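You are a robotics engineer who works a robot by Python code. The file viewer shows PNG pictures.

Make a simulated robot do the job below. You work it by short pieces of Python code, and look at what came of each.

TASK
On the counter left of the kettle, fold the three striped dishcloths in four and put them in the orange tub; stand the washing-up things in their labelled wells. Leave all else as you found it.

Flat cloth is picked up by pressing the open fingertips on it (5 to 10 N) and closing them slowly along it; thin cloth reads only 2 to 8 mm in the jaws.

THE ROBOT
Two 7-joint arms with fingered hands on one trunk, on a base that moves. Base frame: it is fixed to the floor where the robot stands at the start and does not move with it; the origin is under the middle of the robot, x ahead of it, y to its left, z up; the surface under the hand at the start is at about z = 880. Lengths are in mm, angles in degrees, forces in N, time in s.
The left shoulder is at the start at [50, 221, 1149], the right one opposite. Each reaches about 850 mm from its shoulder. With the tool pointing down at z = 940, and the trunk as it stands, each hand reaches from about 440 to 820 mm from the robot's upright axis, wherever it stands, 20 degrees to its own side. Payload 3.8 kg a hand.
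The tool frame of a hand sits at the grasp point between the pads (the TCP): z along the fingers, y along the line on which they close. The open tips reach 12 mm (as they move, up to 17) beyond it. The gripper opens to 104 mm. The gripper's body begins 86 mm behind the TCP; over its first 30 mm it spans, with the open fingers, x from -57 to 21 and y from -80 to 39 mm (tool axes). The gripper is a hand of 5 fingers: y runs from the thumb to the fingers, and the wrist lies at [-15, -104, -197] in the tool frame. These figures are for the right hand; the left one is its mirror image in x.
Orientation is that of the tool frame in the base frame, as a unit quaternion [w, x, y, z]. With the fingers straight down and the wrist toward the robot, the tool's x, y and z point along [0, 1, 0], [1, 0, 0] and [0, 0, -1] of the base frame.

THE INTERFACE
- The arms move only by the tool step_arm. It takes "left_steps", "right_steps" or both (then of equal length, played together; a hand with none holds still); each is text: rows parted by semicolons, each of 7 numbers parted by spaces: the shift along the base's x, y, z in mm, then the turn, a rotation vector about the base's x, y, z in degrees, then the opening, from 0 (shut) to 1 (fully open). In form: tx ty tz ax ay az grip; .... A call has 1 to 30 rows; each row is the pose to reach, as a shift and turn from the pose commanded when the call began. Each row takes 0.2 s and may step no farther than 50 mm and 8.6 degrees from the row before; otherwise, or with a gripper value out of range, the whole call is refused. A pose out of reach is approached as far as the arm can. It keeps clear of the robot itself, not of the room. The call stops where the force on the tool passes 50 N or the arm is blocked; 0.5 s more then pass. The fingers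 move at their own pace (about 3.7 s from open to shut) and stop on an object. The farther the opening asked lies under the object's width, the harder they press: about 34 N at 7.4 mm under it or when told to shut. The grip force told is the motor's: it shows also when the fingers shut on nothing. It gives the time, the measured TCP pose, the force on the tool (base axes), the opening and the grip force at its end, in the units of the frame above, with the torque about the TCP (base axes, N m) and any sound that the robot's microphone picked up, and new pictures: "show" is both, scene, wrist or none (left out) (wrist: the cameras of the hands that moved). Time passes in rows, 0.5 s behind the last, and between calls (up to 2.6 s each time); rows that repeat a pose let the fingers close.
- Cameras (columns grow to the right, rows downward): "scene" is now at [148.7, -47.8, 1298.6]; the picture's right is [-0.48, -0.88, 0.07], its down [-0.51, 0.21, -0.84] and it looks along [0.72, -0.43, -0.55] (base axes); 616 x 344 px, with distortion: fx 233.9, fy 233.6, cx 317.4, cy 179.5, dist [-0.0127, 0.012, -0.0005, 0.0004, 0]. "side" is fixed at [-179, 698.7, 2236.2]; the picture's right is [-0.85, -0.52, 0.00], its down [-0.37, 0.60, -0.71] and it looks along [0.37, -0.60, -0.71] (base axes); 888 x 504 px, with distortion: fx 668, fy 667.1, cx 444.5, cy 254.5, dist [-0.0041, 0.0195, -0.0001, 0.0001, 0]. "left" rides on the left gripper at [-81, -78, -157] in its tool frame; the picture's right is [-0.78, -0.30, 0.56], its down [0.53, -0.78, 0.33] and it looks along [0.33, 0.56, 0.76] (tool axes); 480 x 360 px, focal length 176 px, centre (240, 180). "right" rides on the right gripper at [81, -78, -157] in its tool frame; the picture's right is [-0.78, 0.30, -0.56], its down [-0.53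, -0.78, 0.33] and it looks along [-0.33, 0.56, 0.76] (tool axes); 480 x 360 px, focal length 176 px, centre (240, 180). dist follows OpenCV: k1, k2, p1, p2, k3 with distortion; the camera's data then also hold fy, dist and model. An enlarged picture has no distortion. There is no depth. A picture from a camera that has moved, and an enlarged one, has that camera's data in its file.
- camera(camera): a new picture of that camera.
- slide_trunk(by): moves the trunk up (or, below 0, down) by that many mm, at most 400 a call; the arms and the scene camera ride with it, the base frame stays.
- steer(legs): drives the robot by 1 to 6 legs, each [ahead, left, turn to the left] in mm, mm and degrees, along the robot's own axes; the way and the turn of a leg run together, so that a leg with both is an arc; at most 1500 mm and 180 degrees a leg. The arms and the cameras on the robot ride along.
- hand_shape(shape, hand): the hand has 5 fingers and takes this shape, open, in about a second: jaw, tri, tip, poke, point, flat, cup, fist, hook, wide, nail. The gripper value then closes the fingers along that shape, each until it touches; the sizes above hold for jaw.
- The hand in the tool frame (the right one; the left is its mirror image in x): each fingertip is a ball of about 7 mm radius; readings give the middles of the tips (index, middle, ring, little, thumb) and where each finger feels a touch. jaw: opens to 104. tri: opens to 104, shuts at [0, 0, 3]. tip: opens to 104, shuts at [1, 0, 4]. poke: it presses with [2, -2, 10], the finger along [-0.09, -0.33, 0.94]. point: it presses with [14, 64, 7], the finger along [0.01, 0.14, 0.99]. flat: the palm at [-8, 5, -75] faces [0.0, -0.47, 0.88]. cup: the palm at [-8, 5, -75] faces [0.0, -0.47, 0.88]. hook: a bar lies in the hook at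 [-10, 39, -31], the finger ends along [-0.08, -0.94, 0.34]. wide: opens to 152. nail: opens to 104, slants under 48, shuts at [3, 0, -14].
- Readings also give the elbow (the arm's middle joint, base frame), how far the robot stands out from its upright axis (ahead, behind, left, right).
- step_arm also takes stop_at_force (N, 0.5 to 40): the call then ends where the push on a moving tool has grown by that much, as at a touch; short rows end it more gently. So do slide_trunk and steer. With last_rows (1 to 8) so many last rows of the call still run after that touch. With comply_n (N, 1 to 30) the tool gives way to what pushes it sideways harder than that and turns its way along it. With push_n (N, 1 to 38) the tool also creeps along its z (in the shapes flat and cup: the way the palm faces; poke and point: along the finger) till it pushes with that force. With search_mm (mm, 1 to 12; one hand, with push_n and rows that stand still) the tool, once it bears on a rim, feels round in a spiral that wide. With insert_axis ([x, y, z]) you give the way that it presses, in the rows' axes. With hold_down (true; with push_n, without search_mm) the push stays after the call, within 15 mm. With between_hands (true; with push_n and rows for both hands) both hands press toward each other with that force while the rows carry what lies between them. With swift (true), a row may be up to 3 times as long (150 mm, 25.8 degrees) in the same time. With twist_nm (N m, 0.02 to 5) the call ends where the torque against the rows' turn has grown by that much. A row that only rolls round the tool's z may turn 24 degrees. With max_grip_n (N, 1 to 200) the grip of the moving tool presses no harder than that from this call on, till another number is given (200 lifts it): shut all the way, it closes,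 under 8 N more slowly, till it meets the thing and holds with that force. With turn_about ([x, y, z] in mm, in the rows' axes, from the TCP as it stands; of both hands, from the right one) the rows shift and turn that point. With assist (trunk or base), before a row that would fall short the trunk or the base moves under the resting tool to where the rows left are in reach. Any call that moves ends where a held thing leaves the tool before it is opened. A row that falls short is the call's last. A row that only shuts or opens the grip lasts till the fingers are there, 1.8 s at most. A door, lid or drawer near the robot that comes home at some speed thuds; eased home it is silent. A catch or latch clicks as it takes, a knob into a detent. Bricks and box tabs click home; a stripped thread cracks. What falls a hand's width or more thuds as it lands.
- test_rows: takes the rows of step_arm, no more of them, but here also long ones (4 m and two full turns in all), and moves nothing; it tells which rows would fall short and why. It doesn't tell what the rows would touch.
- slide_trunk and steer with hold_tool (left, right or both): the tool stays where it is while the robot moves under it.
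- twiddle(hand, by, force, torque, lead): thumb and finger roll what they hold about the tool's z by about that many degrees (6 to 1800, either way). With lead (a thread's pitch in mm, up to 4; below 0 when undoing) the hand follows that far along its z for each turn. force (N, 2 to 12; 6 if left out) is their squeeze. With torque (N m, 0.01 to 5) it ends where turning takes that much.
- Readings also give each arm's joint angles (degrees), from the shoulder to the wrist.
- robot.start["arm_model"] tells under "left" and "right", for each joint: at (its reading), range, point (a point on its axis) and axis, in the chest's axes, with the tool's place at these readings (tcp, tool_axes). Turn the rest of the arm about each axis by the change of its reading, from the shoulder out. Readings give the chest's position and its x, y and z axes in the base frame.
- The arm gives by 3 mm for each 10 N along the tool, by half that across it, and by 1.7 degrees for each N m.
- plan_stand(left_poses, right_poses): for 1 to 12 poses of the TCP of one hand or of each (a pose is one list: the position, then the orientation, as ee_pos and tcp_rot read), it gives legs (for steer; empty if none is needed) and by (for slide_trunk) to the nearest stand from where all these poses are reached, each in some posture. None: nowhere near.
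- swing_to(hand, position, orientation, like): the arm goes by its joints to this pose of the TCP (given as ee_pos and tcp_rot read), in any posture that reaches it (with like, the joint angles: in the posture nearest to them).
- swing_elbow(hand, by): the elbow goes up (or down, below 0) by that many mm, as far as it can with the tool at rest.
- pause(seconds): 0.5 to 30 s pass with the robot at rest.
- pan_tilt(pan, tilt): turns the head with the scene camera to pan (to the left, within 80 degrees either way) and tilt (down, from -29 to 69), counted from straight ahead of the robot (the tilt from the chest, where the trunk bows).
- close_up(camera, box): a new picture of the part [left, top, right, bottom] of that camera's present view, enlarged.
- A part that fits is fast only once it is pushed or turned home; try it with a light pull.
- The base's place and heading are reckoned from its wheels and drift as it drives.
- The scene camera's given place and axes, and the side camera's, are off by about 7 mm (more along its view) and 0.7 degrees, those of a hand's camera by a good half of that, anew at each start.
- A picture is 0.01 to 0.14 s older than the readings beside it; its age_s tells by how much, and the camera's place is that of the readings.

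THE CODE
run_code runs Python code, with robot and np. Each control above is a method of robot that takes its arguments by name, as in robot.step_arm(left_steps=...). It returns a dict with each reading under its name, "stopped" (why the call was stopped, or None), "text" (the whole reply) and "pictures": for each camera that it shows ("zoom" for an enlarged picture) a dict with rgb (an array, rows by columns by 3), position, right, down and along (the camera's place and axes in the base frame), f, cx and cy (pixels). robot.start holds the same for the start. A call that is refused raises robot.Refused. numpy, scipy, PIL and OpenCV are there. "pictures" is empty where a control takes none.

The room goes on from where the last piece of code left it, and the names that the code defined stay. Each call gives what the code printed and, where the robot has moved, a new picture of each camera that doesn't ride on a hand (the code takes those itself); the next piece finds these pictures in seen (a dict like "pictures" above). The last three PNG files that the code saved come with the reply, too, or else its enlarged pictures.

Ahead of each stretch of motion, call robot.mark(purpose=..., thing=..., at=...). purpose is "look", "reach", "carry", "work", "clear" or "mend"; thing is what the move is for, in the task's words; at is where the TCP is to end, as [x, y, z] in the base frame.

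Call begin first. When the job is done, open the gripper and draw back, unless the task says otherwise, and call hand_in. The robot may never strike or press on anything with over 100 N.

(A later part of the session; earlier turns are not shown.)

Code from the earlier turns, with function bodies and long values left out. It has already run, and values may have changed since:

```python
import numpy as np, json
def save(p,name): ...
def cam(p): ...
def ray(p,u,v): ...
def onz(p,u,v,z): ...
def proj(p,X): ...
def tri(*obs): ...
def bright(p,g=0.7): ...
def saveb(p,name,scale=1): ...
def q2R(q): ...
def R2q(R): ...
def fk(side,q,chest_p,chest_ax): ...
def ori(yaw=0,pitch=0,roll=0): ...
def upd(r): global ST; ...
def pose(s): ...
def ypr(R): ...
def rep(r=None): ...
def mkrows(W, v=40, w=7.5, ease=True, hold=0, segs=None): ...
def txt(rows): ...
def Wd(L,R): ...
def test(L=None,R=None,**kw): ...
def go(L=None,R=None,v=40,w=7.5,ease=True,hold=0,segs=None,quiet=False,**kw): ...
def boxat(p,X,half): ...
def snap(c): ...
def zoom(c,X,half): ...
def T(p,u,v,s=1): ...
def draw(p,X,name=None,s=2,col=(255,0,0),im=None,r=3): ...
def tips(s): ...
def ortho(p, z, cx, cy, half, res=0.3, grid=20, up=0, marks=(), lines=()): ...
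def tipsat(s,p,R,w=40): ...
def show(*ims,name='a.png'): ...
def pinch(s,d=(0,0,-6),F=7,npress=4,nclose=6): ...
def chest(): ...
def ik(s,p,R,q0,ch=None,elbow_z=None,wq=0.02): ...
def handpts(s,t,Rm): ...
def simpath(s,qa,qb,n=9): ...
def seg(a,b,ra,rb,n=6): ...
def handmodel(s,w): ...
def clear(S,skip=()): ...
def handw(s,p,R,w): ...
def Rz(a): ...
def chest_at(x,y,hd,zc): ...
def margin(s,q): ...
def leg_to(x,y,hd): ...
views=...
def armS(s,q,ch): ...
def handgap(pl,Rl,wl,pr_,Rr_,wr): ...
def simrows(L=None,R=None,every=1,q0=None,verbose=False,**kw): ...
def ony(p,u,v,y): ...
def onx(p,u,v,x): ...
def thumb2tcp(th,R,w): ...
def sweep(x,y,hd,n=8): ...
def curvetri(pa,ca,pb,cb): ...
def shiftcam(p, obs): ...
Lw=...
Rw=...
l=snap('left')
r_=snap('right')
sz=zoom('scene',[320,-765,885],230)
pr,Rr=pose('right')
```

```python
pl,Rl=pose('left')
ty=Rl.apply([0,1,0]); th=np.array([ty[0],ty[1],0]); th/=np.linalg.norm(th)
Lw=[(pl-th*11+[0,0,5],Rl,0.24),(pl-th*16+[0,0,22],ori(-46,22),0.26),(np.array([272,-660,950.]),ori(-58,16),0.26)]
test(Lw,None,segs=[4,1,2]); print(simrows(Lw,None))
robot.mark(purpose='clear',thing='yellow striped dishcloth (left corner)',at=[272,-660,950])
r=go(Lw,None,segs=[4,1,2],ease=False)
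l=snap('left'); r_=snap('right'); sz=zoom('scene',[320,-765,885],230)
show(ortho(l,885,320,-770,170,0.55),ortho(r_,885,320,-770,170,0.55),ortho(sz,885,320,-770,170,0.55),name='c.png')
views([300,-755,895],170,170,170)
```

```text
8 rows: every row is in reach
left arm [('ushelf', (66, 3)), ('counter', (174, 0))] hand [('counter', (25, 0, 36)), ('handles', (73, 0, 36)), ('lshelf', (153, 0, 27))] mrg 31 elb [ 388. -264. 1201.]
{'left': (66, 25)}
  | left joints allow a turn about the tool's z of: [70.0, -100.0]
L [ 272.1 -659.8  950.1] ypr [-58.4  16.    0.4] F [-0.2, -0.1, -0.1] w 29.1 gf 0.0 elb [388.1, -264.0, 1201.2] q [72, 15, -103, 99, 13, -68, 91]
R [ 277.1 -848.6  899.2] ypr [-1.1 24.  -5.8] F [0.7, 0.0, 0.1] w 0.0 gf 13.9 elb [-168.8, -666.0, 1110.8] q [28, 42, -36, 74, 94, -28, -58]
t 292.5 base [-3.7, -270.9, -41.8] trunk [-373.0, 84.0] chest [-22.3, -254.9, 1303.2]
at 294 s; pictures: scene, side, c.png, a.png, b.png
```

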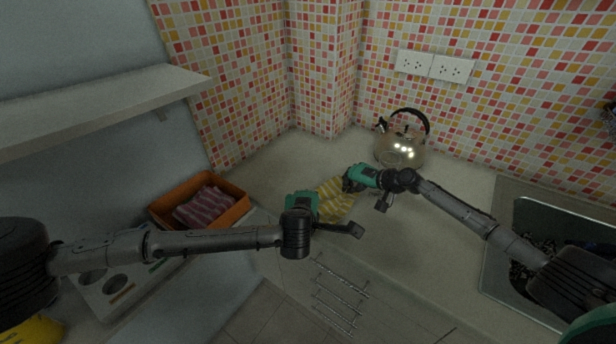

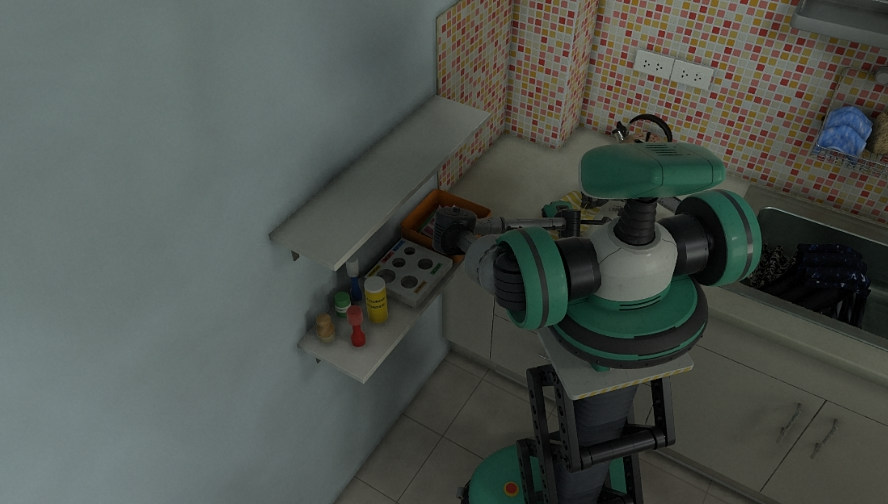

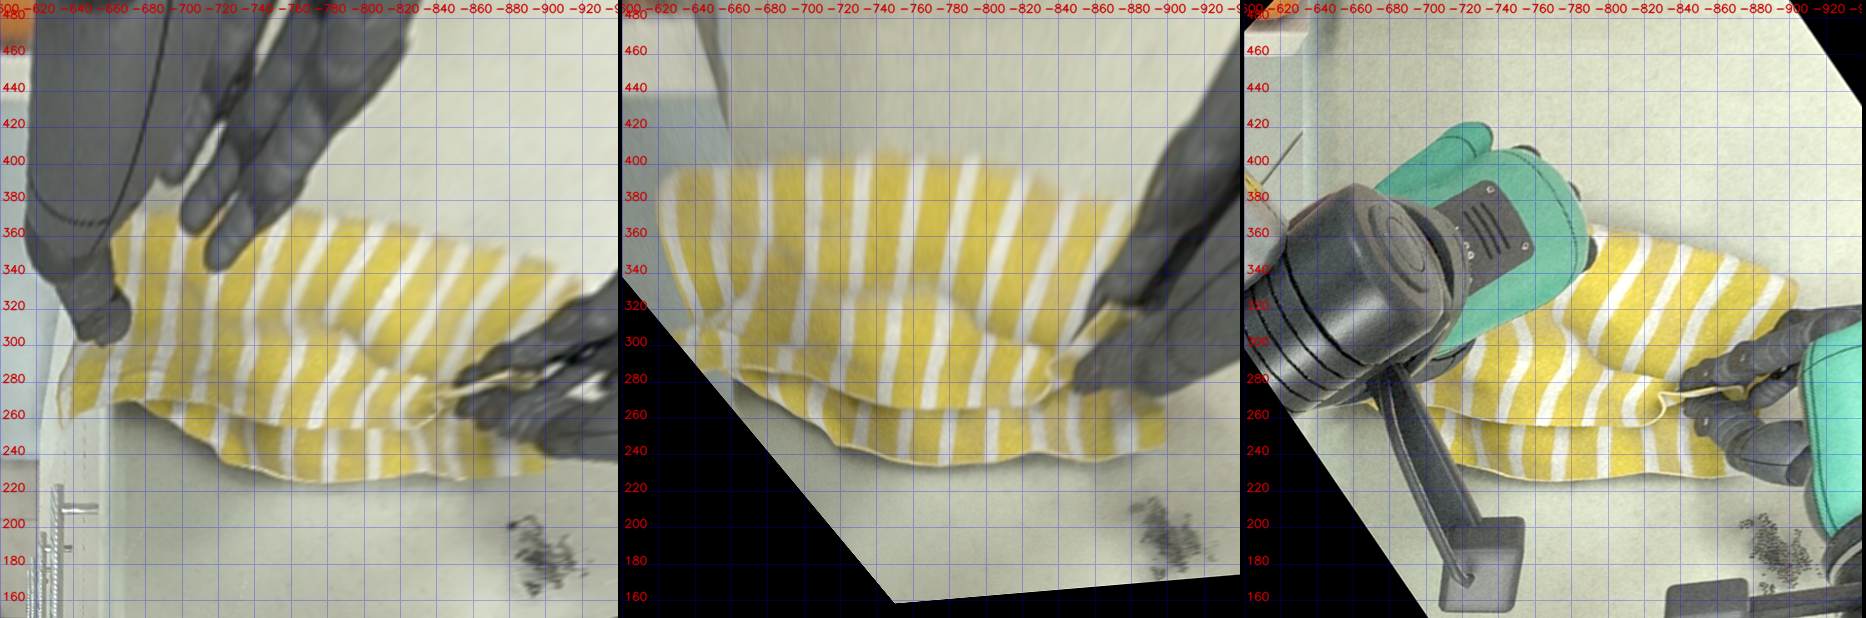

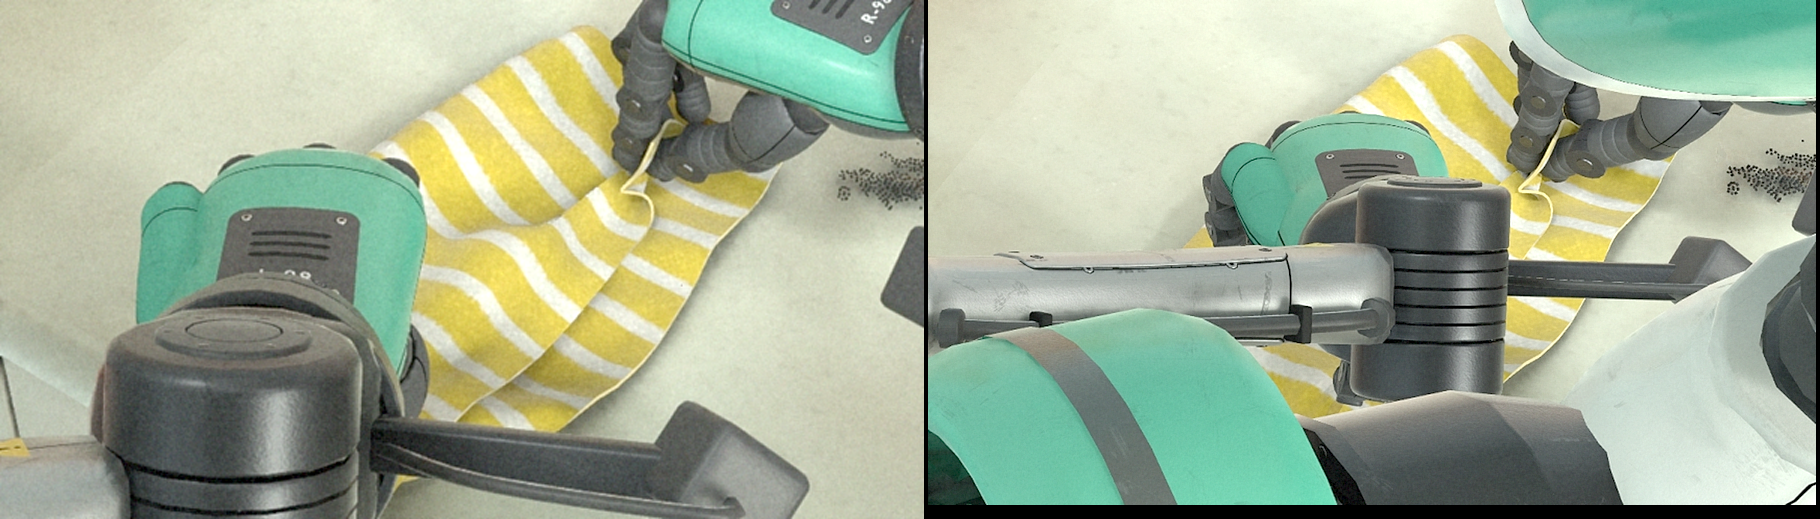

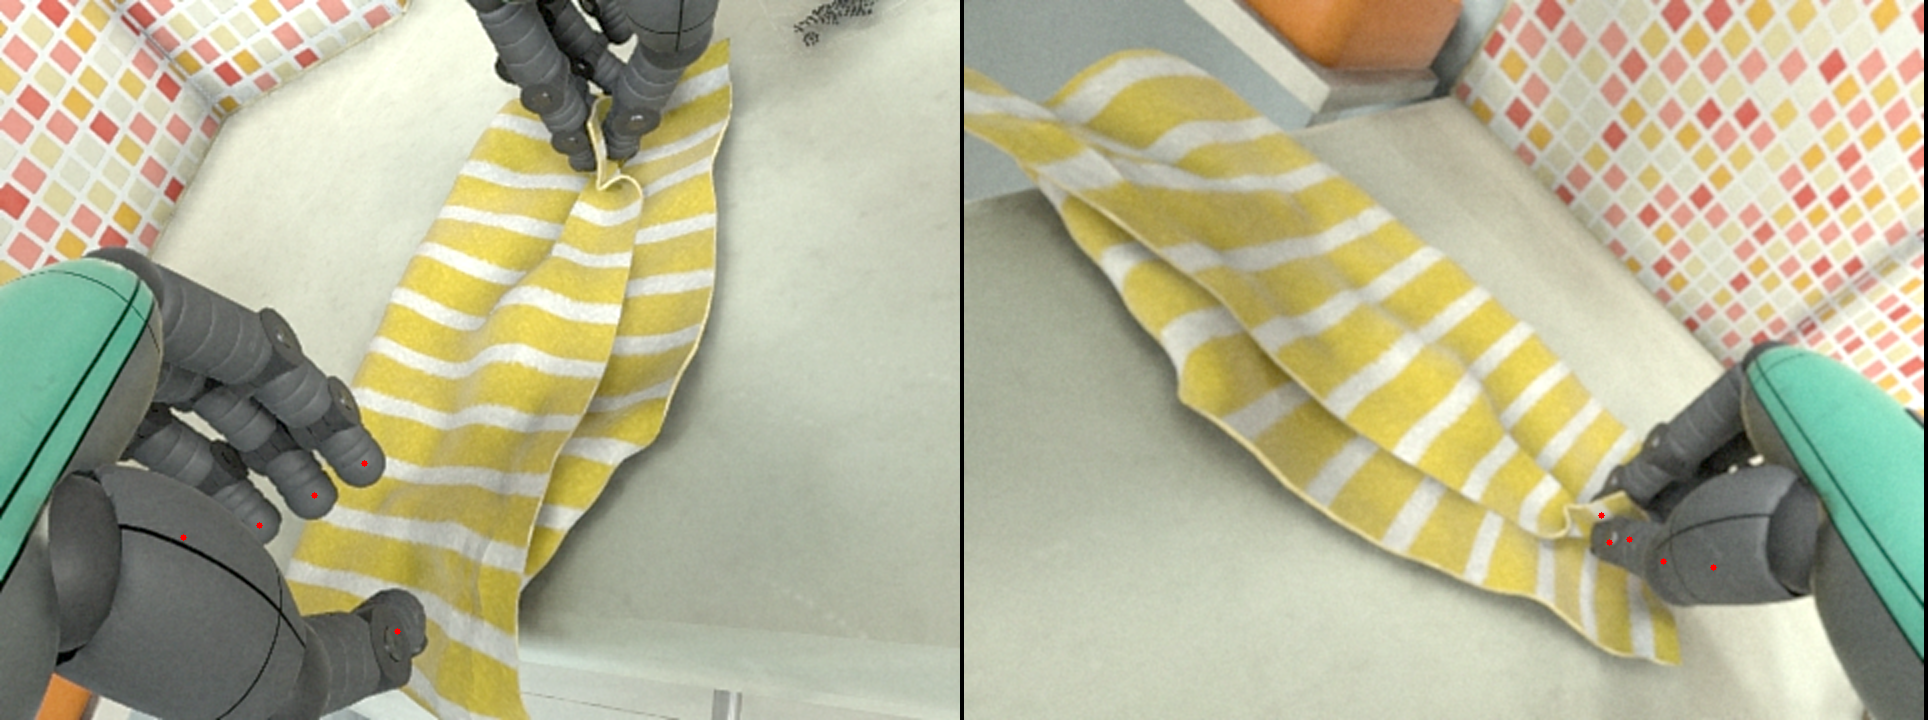

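```python
pr,Rr=pose('right')
for ty in (-755,-765,-775):
  for yw,pt,rl,w in [(-85,2,8,18),(-95,2,8,18),(-75,2,8,18)]:
    Rl=ori(yw,pt,rl); pl=np.array([238,ty,892.])
    tp=tipsat('left',pl,Rl,w)
    g1=handgap(pl,Rl,w,pr,Rr,0); 
    g2=handgap(pl+[32,4,0],Rl,w,pr+[10,-10,8],ori(4,24,-6),0)
    print(ty,yw,pt,w,'gap',g1[0],g2[0],np.round(tp).tolist())
Rl=ori(-85,2,8)
Lw=[(np.array([248,-730,940.]),ori(-76,7,5),0.2),(np.array([238,-765,915.]),Rl,18/104),(np.array([238,-765,890.]),Rl,18/104),(np.array([270,-761,890.]),Rl,18/104)]
test(Lw,None); print(simrows(Lw,None))
```

```text
-755 -85 2 18 gap 24.0 41.0 [[234.0, -772.0, 889.0], [251.0, -771.0, 890.0], [266.0, -770.0, 896.0], [279.0, -770.0, 910.0], [237.0, -739.0, 888.0]]
-755 -95 2 18 gap 22.0 41.0 [[231.0, -771.0, 889.0], [248.0, -773.0, 890.0], [263.0, -775.0, 896.0], [276.0, -777.0, 910.0], [240.0, -739.0, 888.0]]
-755 -75 2 18 gap 18.0 33.0 [[237.0, -772.0, 889.0], [253.0, -768.0, 890.0], [268.0, -765.0, 896.0], [281.0, -763.0, 910.0], [234.0, -739.0, 888.0]]
-765 -85 2 18 gap 15.0 32.0 [[234.0, -782.0, 889.0], [251.0, -781.0, 890.0], [266.0, -780.0, 896.0], [279.0, -780.0, 910.0], [237.0, -749.0, 888.0]]
-765 -95 2 18 gap 12.0 31.0 [[231.0, -781.0, 889.0], [248.0, -783.0, 890.0], [263.0, -785.0, 896.0], [276.0, -787.0, 910.0], [240.0, -749.0, 888.0]]
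-765 -75 2 18 gap 11.0 24.0 [[237.0, -782.0, 889.0], [253.0, -778.0, 890.0], [268.0, -775.0, 896.0], [281.0, -773.0, 910.0], [234.0, -749.0, 888.0]]
-775 -85 2 18 gap 6.0 22.0 [[234.0, -792.0, 889.0], [251.0, -791.0, 890.0], [266.0, -790.0, 896.0], [279.0, -790.0, 910.0], [237.0, -759.0, 888.0]]
-775 -95 2 18 gap 2.0 21.0 [[231.0, -791.0, 889.0], [248.0, -793.0, 890.0], [263.0, -795.0, 896.0], [276.0, -797.0, 910.0], [240.0, -759.0, 888.0]]
-775 -75 2 18 gap 5.0 15.0 [[237.0, -792.0, 889.0], [253.0, -788.0, 890.0], [268.0, -785.0, 896.0], [281.0, -783.0, 910.0], [234.0, -759.0, 888.0]]
7 rows: every row is in reach
left arm [('ushelf', (69, 0)), ('counter', (161, 5))] hand [('counter', (0, 5, 36)), ('handles', (103, 6, 36)), ('glass', (136, 4, 7))] mrg 12 elb [ 303. -348. 1201.]
{'left': (69, 0)}
at 297 s; pictures: scene, side
```

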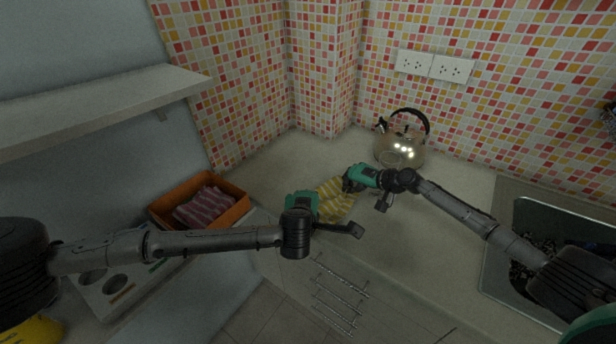

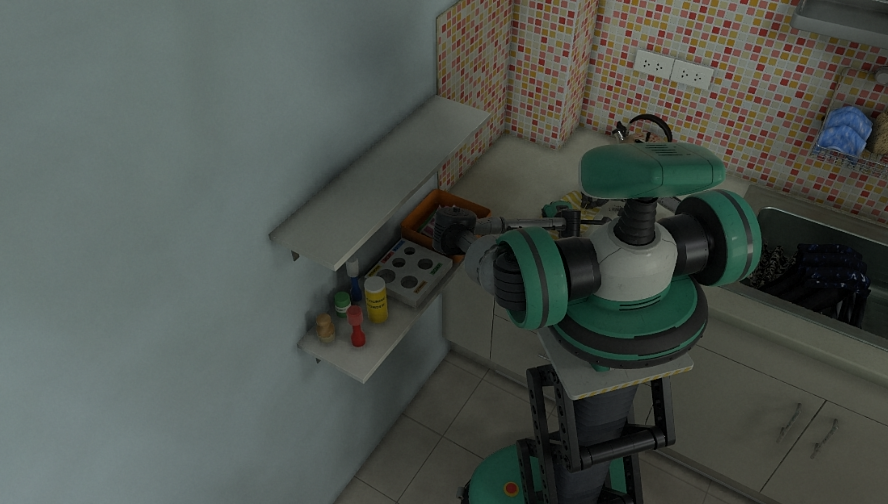

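```python
for ty in (-755,-762):
  for yw,pt,rl,w in [(-85,2,16,18),(-88,4,20,18),(-92,4,24,18)]:
    Rl=ori(yw,pt,rl); pl=np.array([240,ty,892.])
    tp=tipsat('left',pl,Rl,w)
    g1=handgap(pl,Rl,w,pr,Rr,0); 
    g2=handgap(pl+[32,4,0],Rl,w,pr+[10,-10,8],ori(4,24,-6),0)
    print(ty,yw,pt,rl,'gap',g1,g2[0],np.round(tp).tolist())
    Lw=[(np.array([248,-730,940.]),ori(-76,7,rl/2),0.2),(pl+[0,0,23],Rl,18/104),(pl,Rl,18/104),(pl+[32,4,0],Rl,18/104)]
    test(Lw,None)
```

```text
-755 -85 2 16 gap (np.float64(24.0), (np.int64(26), np.int64(48))) 41.0 [[237.0, -772.0, 888.0], [253.0, -770.0, 892.0], [267.0, -770.0, 900.0], [279.0, -770.0, 916.0], [239.0, -739.0, 889.0]]
7 rows: every row is in reach
-755 -88 4 20 gap (np.float64(24.0), (np.int64(50), np.int64(65))) 43.0 [[236.0, -772.0, 888.0], [252.0, -771.0, 893.0], [266.0, -771.0, 902.0], [276.0, -771.0, 919.0], [240.0, -739.0, 888.0]]
9 rows: every row is in reach
-755 -92 4 24 gap (np.float64(21.0), (np.int64(50), np.int64(65))) 43.0 [[235.0, -772.0, 888.0], [251.0, -772.0, 894.0], [264.0, -773.0, 904.0], [273.0, -774.0, 921.0], [242.0, -739.0, 888.0]]
9 rows: every row is in reach
-762 -85 2 16 gap (np.float64(18.0), (np.int64(26), np.int64(48))) 34.0 [[237.0, -779.0, 888.0], [253.0, -777.0, 892.0], [267.0, -777.0, 900.0], [279.0, -777.0, 916.0], [239.0, -746.0, 889.0]]
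7 rows: every row is in reach
-762 -88 4 20 gap (np.float64(20.0), (np.int64(26), np.int64(48))) 36.0 [[236.0, -779.0, 888.0], [252.0, -778.0, 893.0], [266.0, -778.0, 902.0], [276.0, -778.0, 919.0], [240.0, -746.0, 888.0]]
9 rows: every row is in reach
-762 -92 4 24 gap (np.float64(17.0), (np.int64(62), np.int64(65))) 36.0 [[235.0, -779.0, 888.0], [251.0, -779.0, 894.0], [264.0, -780.0, 904.0], [273.0, -781.0, 921.0], [242.0, -746.0, 888.0]]
9 rows: every row is in reach
at 300 s; pictures: scene, side
```

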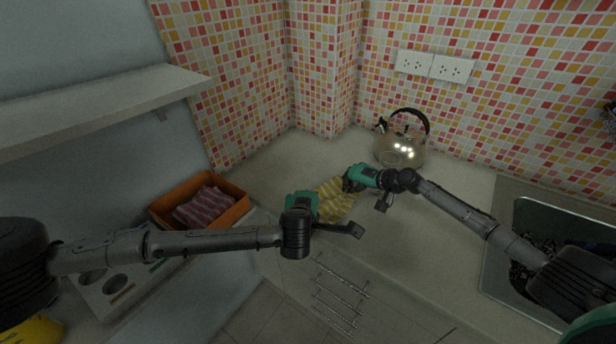

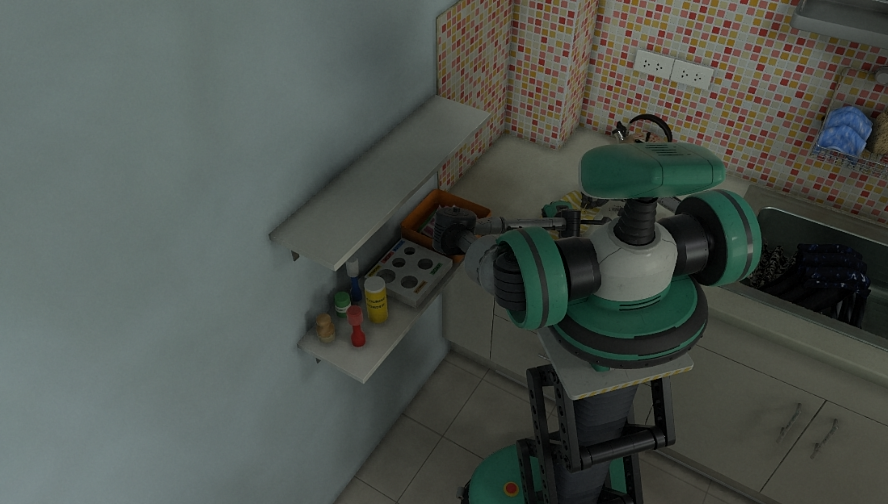

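```python
Rl=ori(-88,4,20); pl=np.array([241,-758,892.])
Lw=[(np.array([250,-722,942.]),ori(-76,8,10),0.2),(pl+[0,0,14],Rl,18/104)]
print(simrows(Lw,None))
robot.mark(purpose='work',thing='yellow striped dishcloth (hold the lower half)',at=[241,-758,892])
r=go(Lw,None,v=25)
r=go([(pl+[0,0,-8],Rl,18/104)],None,segs=[4],ease=False,stop_at_force=4)
views([250,-780,890],90,90,90)
```

```text
left arm [('ushelf', (69, 0)), ('counter', (167, 5))] hand [('counter', (16, 5, 36)), ('handles', (111, 5, 36)), ('glass', (145, 5, 3))] mrg 11 elb [ 295. -358. 1211.]
{'left': (69, 16)}
  | left joints allow a turn about the tool's z of: [50.0, -30.0]
L [ 240.1 -758.4  906.1] ypr [-87.8   4.1  20. ] F [-0.4, -0.1, -0.2] w 17.9 gf 0.2 elb [294.0, -350.1, 1191.2] q [69, -10, -101, 60, 29, -51, 45]
R [ 277.  -848.5  899.4] ypr [-1.2 24.2 -5.8] F [0.6, 0.2, 0.2] w 0.0 gf 14.1 elb [-169.2, -666.0, 1110.2] q [28, 42, -36, 74, 94, -28, -58]
t 301.7 base [-3.7, -270.9, -41.8] trunk [-373.0, 84.0] chest [-22.3, -254.8, 1302.1]
STOPPED: stopped in row 4 (left hand): the force on the tool changed by as much as was asked; the commanded pose now lies on the row's line, as far along as the tool got
  | left_touch: [-, -, -, -, [-3.1, -20.1, 12.3]]
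  | left joints allow a turn about the tool's z of: [50.0, -30.0]
  | stopped in row 4 (left hand): the force on the tool changed by as much as was asked; the commanded pose now lies on the row's line, as far along as the tool got
L [ 240.5 -758.2  892. ] ypr [-87.7   4.2  19.9] F [-0.6, -0.2, 1.1] w 18.9 gf 0.0 elb [285.9, -343.9, 1170.0] q [64, -10, -96, 57, 24, -51, 41]
R [ 277.  -848.3  899.7] ypr [-1.2 24.2 -5.8] F [0.4, -0.4, 0.0] w 0.0 gf 14.1 elb [-169.0, -666.0, 1111.0] q [28, 42, -36, 74, 94, -28, -58]
t 303.2 base [-3.6, -270.9, -41.8] trunk [-374.0, 83.0] chest [-22.5, -254.6, 1302.7]
at 304 s; pictures: scene, side, a.png, b.png
```

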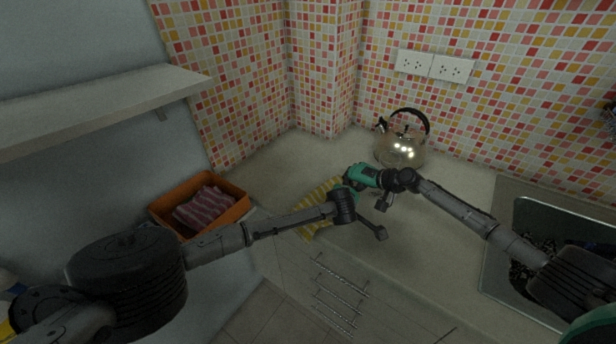

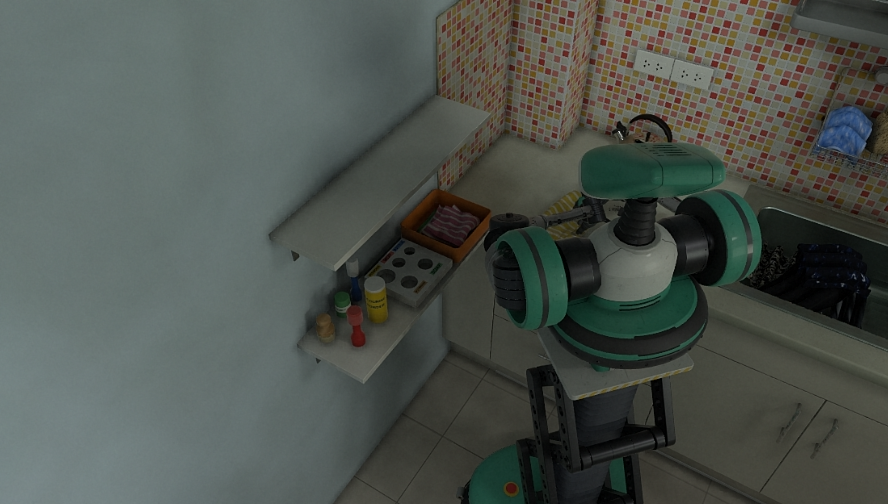

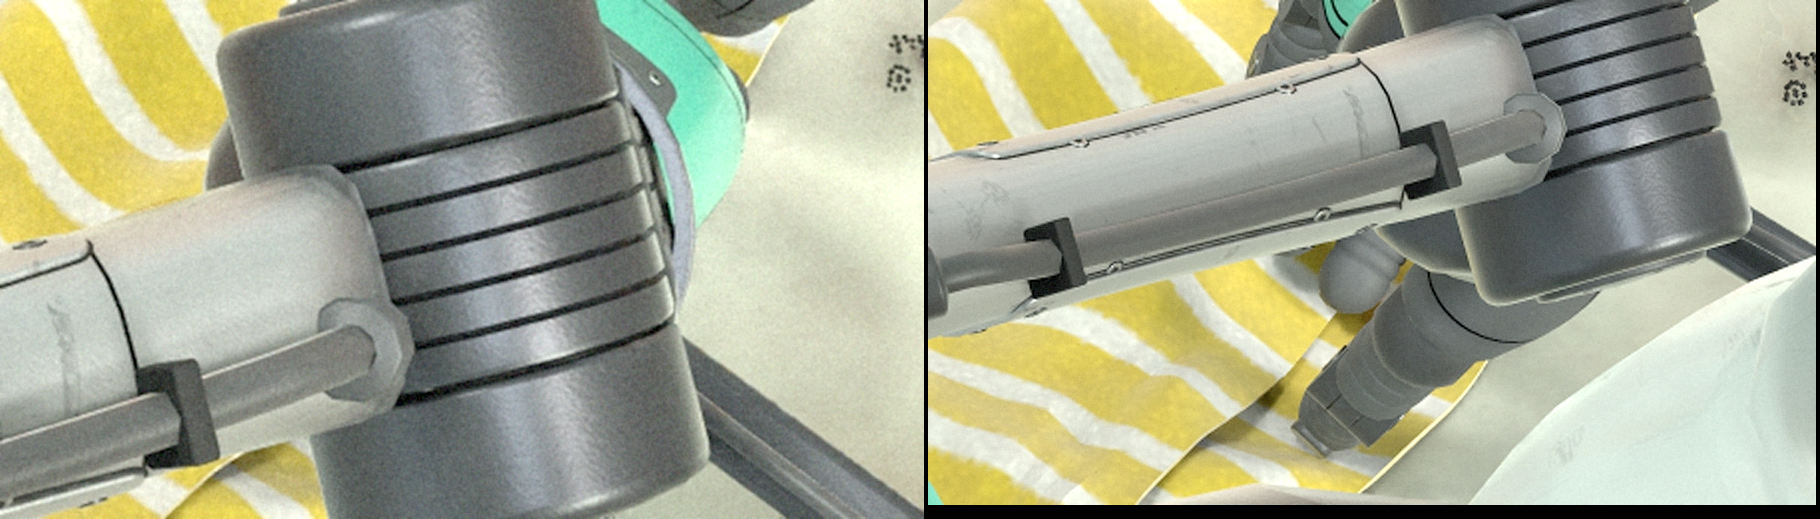

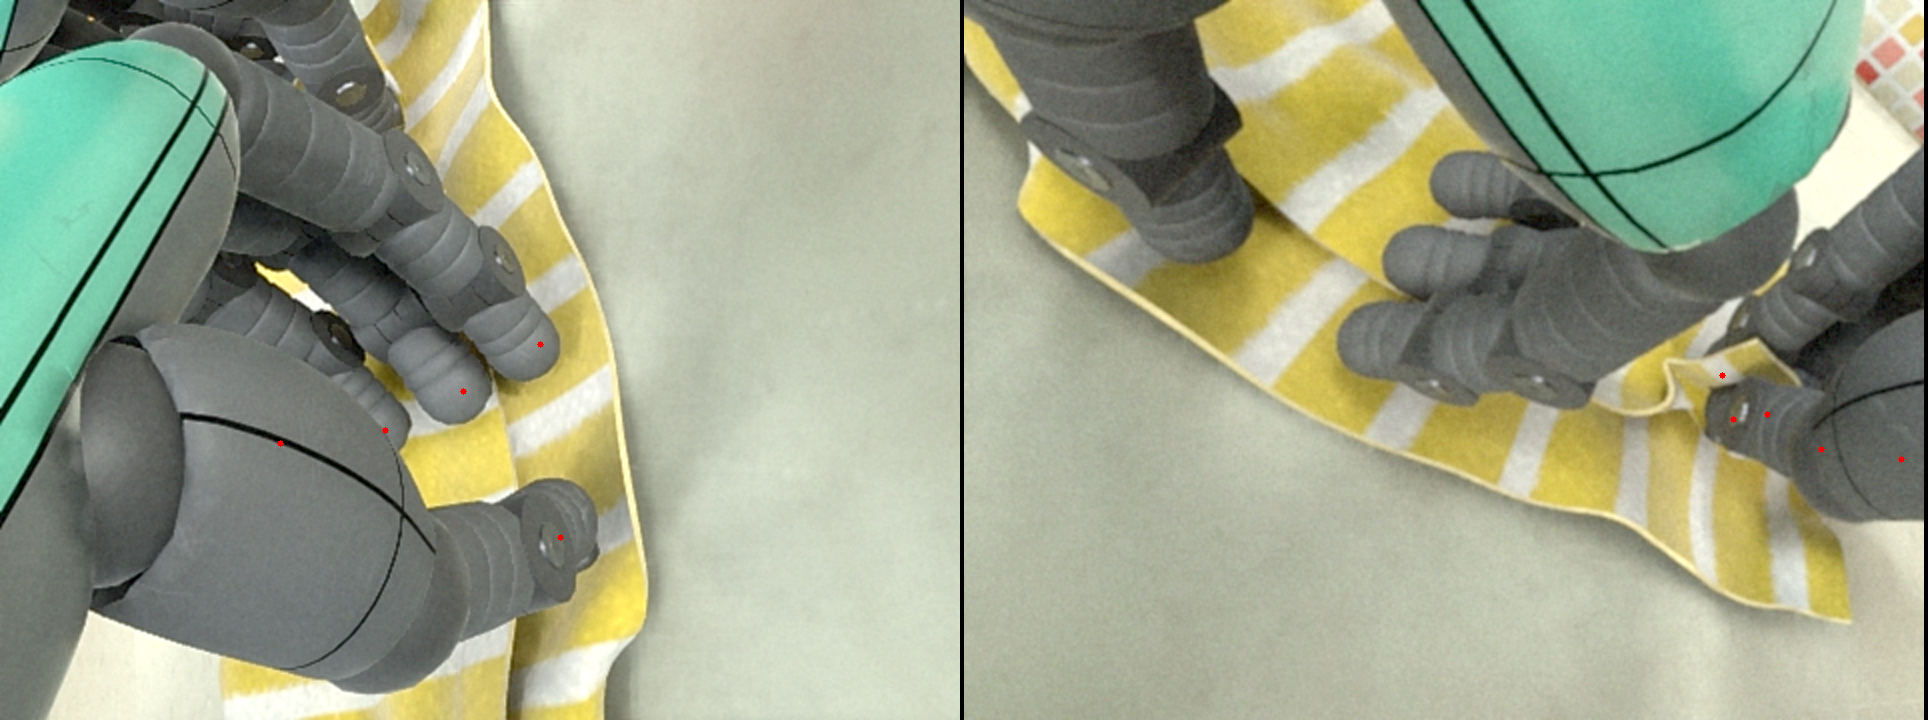

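```python
pr,Rr=pose('right')
Rl=ori(-88,1.5,20)
Lw=[(np.array([240.5,-758,889.7]),Rl,18/104),(np.array([243,-758,889.7]),Rl,18/104),(np.array([272,-754,889.7]),Rl,18/104)]
Rw=[(pr+[0,0,2],Rr,0),(pr+[1,-1,9],Rr,0),(pr+[10,-10,9],ori(2,24,-6),0)]
test(Lw,Rw,segs=[2,1,5])
r=go(Lw,Rw,segs=[2,1,5],ease=False)
l=snap('left'); r_=snap('right'); sz=zoom('scene',[320,-765,885],230)
show(ortho(l,885,320,-770,170,0.55),ortho(r_,885,320,-770,170,0.55),ortho(sz,885,320,-770,170,0.55),name='c.png')
views([290,-775,890],150,150,150)
```

```text
9 rows: every row is in reach
  | left_touch: [[-10.0, 18.8, 11.3], -, -, -, -]
  | left joints allow a turn about the tool's z of: [50.0, -30.0]
  | right joints allow a turn about the tool's z of: [10.0, -50.0]
L [ 270.2 -753.7  893.1] ypr [-88.2   1.7  20. ] F [-2.7, 0.6, 5.8] w 17.9 gf 0.1 elb [293.0, -339.1, 1169.1] q [63, -9, -92, 55, 27, -50, 33]
R [ 286.7 -858.4  908.1] ypr [ 1.9 24.2 -6. ] F [-0.1, 0.2, 0.1] w 0.0 gf 13.6 elb [-150.1, -668.8, 1112.1] q [32, 39, -34, 68, 98, -34, -65]
t 309.3 base [-3.7, -270.9, -41.8] trunk [-374.0, 83.0] chest [-23.1, -253.8, 1302.7]
at 311 s; pictures: scene, side, c.png, a.png, b.png
```

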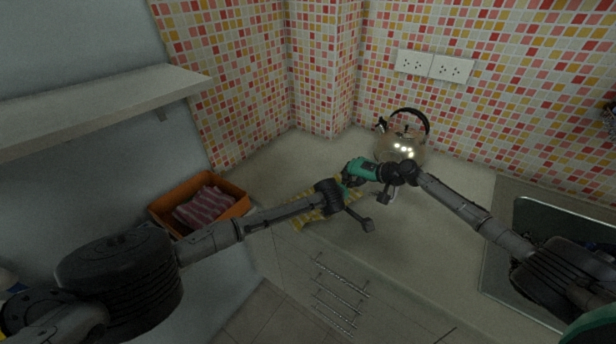

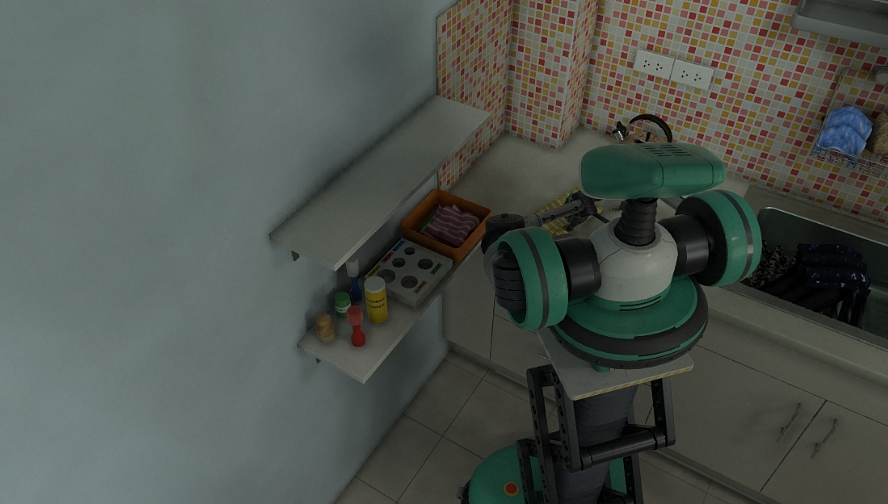

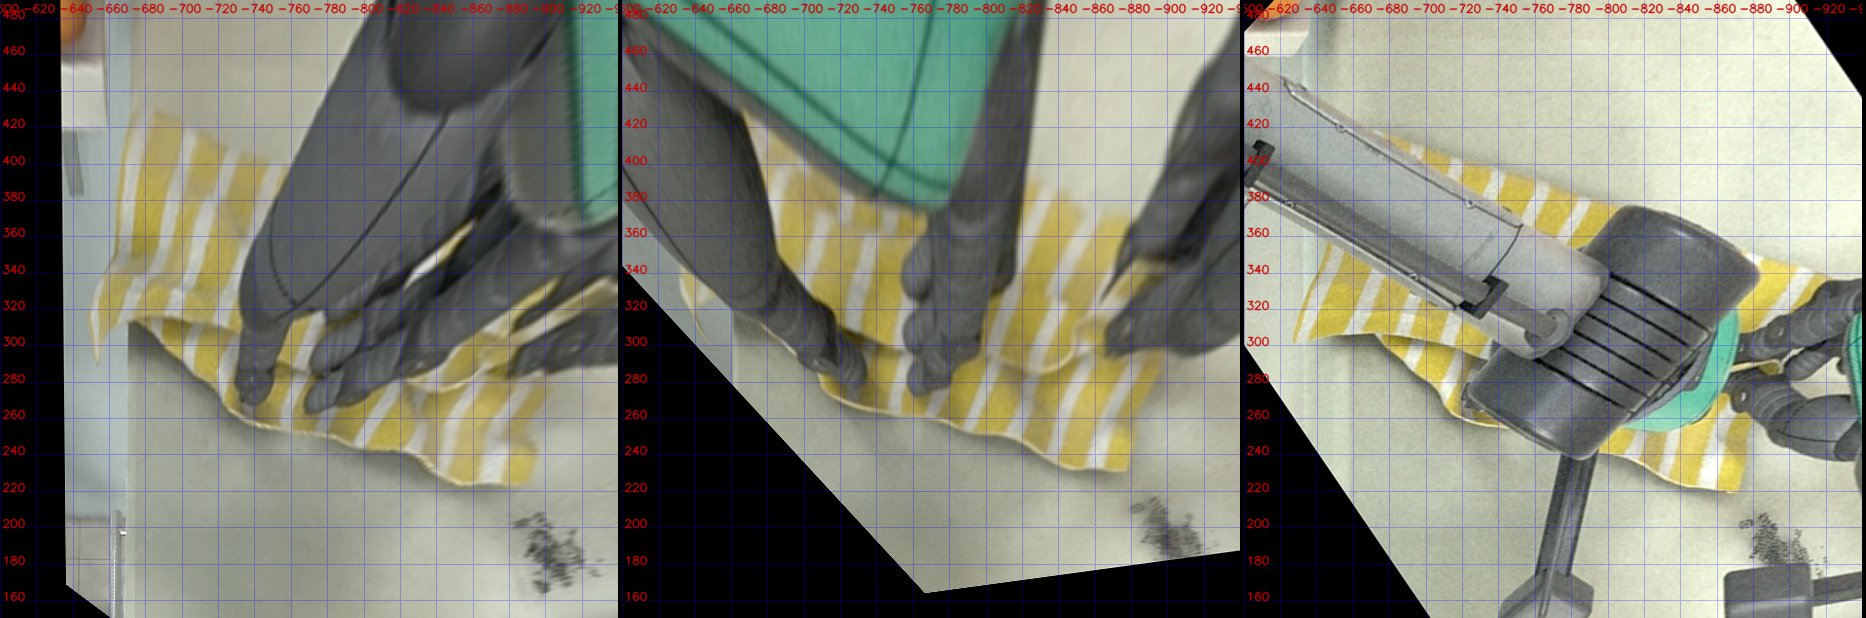

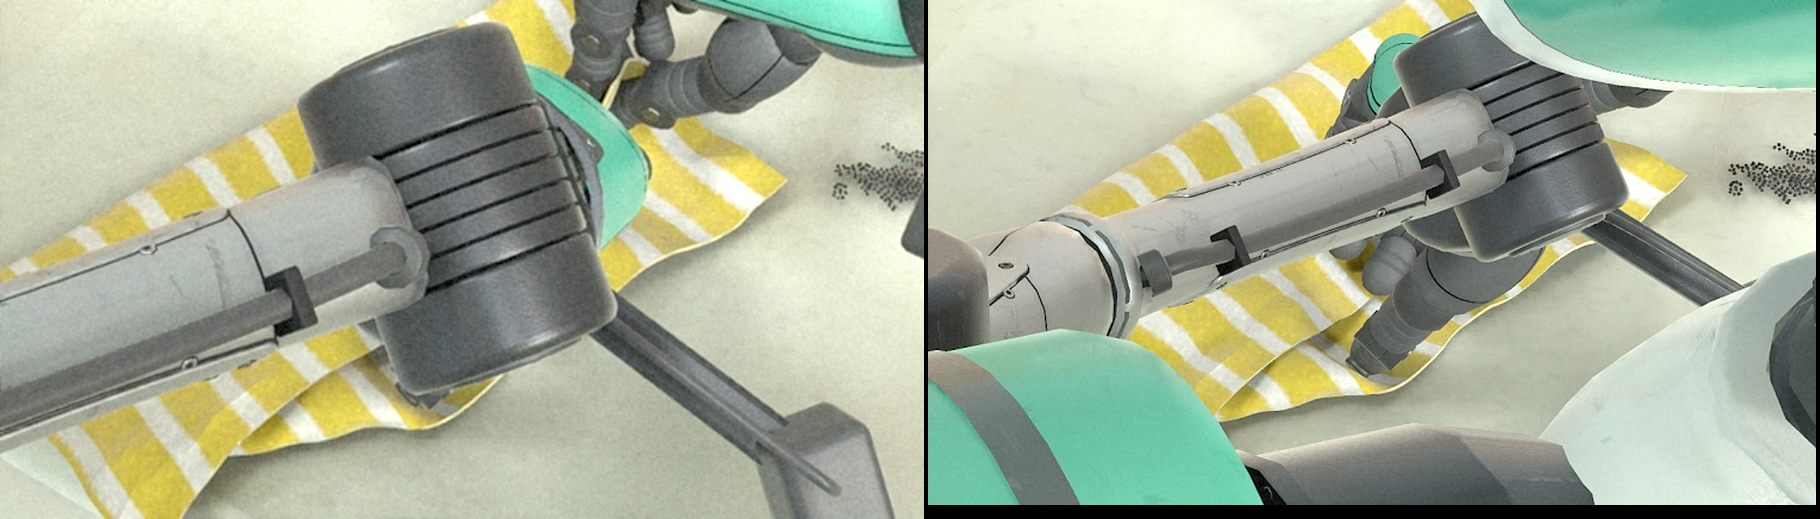

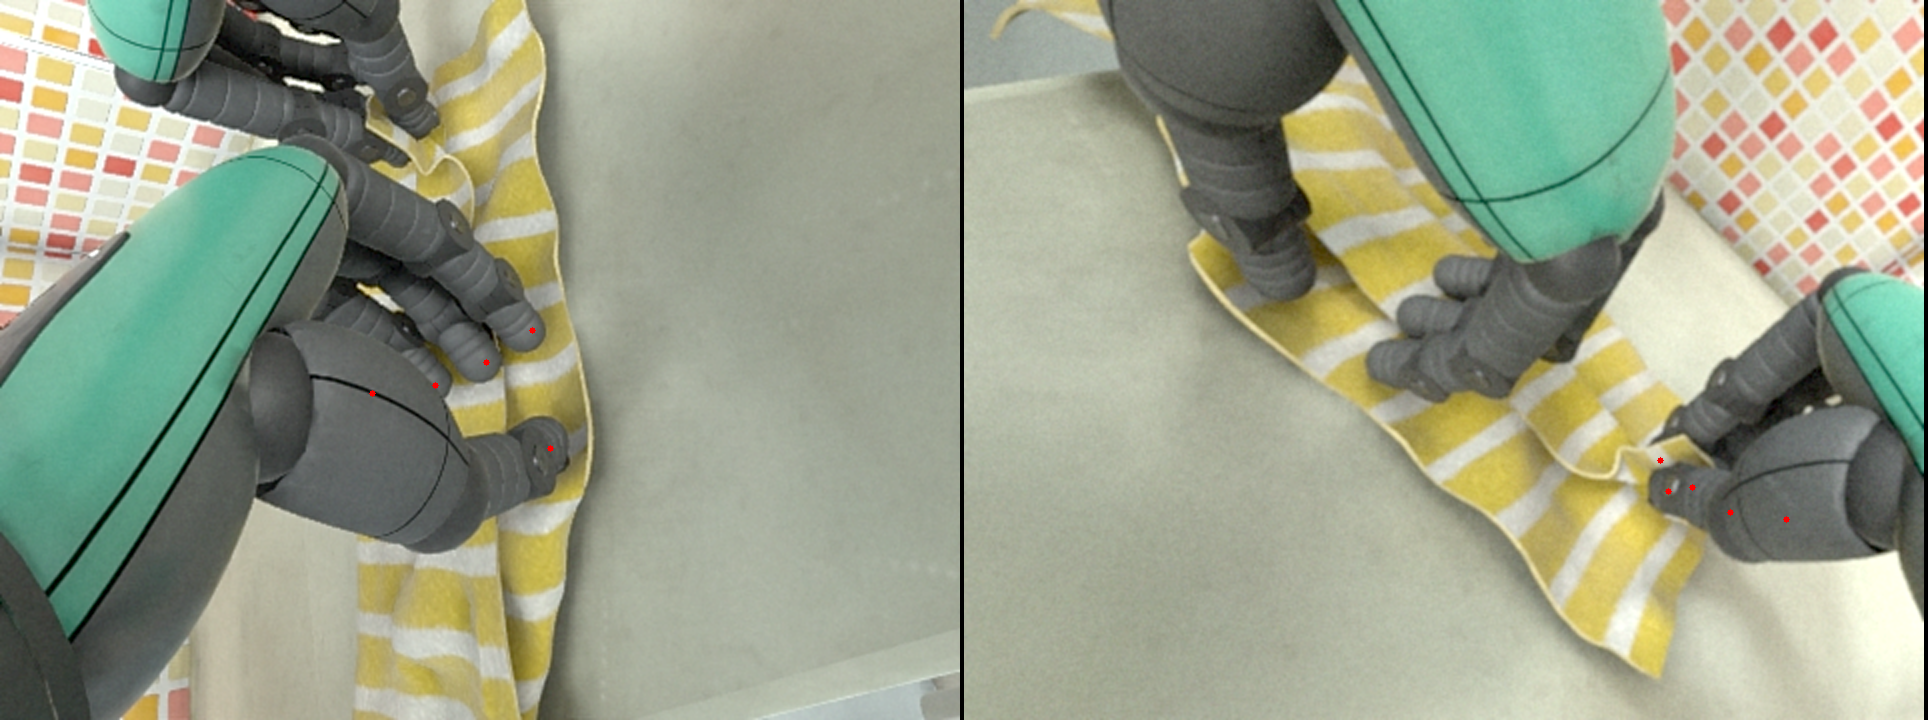

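```python
pl,Rl=pose('left'); pr,Rr=pose('right')
Lw=[(pl+[0,0,-1.3],ori(-88.2,4.4,20),18/104)]
Rw=[(pr+[0,0,-3],Rr,0)]
r=go(Lw,Rw,segs=[2],ease=False)
```

```text
| left_touch: [[-9.6, 17.2, 12.4], -, -, -, [-2.8, -20.5, 12.3]]
  | left joints allow a turn about the tool's z of: [50.0, -40.0]
  | right joints allow a turn about the tool's z of: [10.0, -50.0]
L [ 271.4 -753.5  892. ] ypr [-88.1   3.9  19.8] F [-0.7, 0.0, 7.2] w 18.2 gf 0.0 elb [299.0, -333.0, 1165.0] q [63, -7, -92, 58, 24, -49, 36]
R [ 287.4 -858.   905.3] ypr [ 1.9 24.2 -6. ] F [0.3, -0.2, 0.2] w 0.0 gf 14.3 elb [-148.0, -667.9, 1111.1] q [32, 39, -34, 68, 98, -34, -65]
t 314.4 base [-3.6, -270.9, -41.8] trunk [-374.0, 83.0] chest [-22.8, -253.9, 1302.7]
at 314 s; pictures: scene, side
```

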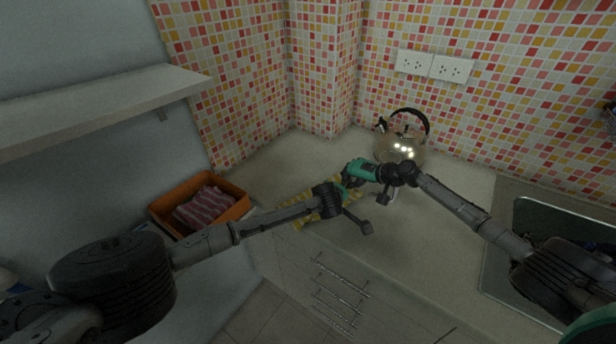

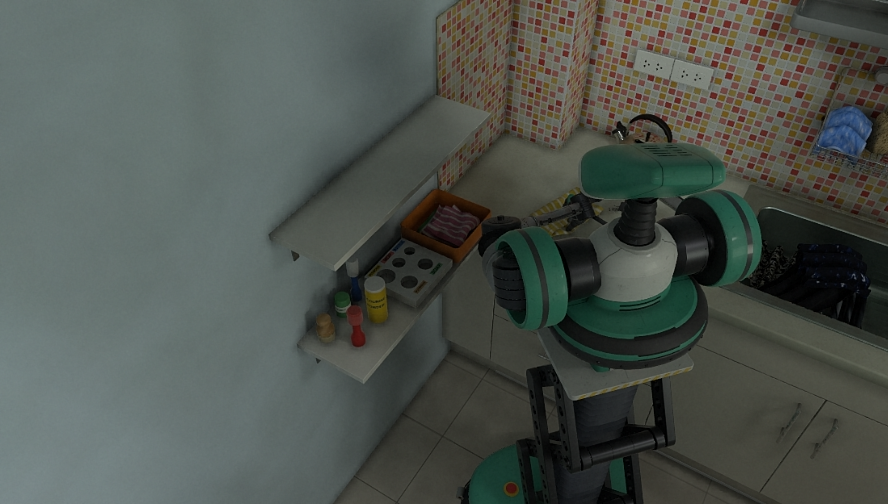

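```python
pl,Rl=pose('left'); pr,Rr=pose('right')
from scipy.spatial.transform import Rotation as Rot
def wz(a): return Rot.from_euler('z',a,degrees=True)
for a_ in (10,14,17):
    for ry in (0,6):
        print(a_,ry,handgap(pl+[0,3,0],wz(a_)*Rl,18,pr,wz(ry)*Rr,0))
Lw=[(pl+[0,3,0],wz(17)*Rl,18/104)]; Rw=[(pr+[0,0,-2],wz(5)*Rr,0)]
test(Lw,Rw,segs=[5]); print(simrows(Lw,Rw))
```

```text
10 0 (np.float64(30.0), (np.int64(65), np.int64(65)))
10 6 (np.float64(43.0), (np.int64(17), np.int64(47)))
14 0 (np.float64(21.0), (np.int64(65), np.int64(65)))
14 6 (np.float64(34.0), (np.int64(65), np.int64(65)))
17 0 (np.float64(14.0), (np.int64(65), np.int64(65)))
17 6 (np.float64(26.0), (np.int64(65), np.int64(65)))
6 rows: every row is in reach
left arm [('counter', (152, 2)), ('ushelf', (167, 0))] hand [('counter', (2, 0, 36)), ('handles', (97, 2, 36)), ('glass', (145, 2, 8))] mrg 9 elb [ 265. -350. 1164.]
right arm [('glass', (56, 3)), ('counter', (118, 2))] hand [('counter', (12, 2, 36)), ('glass', (39, 3, 59)), ('kettle', (134, 3, 64))] mrg 60 elb [-135. -667. 1111.]
{'left': (152, 2), 'right': (56, 12)}
at 317 s; pictures: scene, side
```

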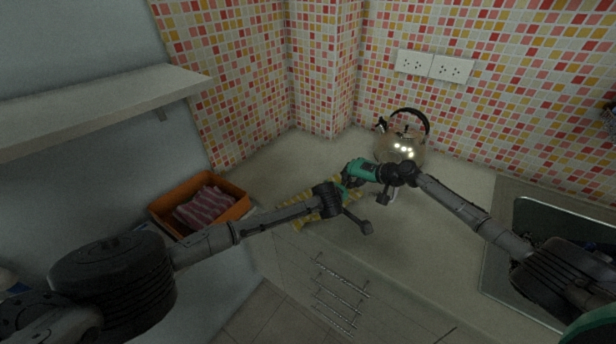

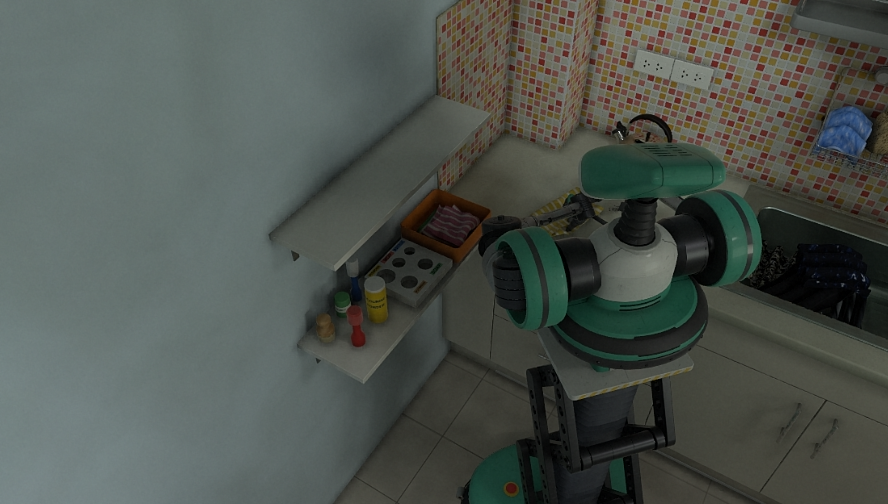

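```python
Lw=[(pl+[2,3,0],wz(16)*Rl,18/104)]; Rw=[(pr+[0,0,-1],wz(5)*Rr,0)]
r=go(Lw,Rw,segs=[6],ease=False)
l=snap('left'); r_=snap('right'); sz=zoom('scene',[320,-765,885],230)
show(ortho(l,885,320,-770,170,0.55),ortho(r_,885,320,-770,170,0.55),ortho(sz,885,320,-770,170,0.55),name='c.png')
views([290,-795,890],130,130,130)
```

```text
| left_touch: [[-11.1, 17.0, 12.1], -, -, -, [-3.4, -20.1, 12.3]]
  | left joints allow a turn about the tool's z of: [60.0, -10.0]
  | right joints allow a turn about the tool's z of: [20.0, -40.0]
L [ 274.2 -751.8  892.4] ypr [-72.6   4.3  20.1] F [0.7, -2.5, 9.3] w 19.2 gf 0.1 elb [268.9, -348.1, 1161.9] q [61, -13, -91, 51, 17, -59, 49]
R [ 286.8 -858.4  904.6] ypr [ 7.1 23.9 -6.3] F [0.5, -0.2, 0.1] w 0.0 gf 13.5 elb [-137.1, -669.0, 1111.0] q [34, 37, -33, 63, 101, -40, -74]
t 321.3 base [-3.6, -270.9, -41.8] trunk [-374.0, 83.0] chest [-22.6, -254.4, 1302.7]
at 323 s; pictures: scene, side, c.png, a.png, b.png
```

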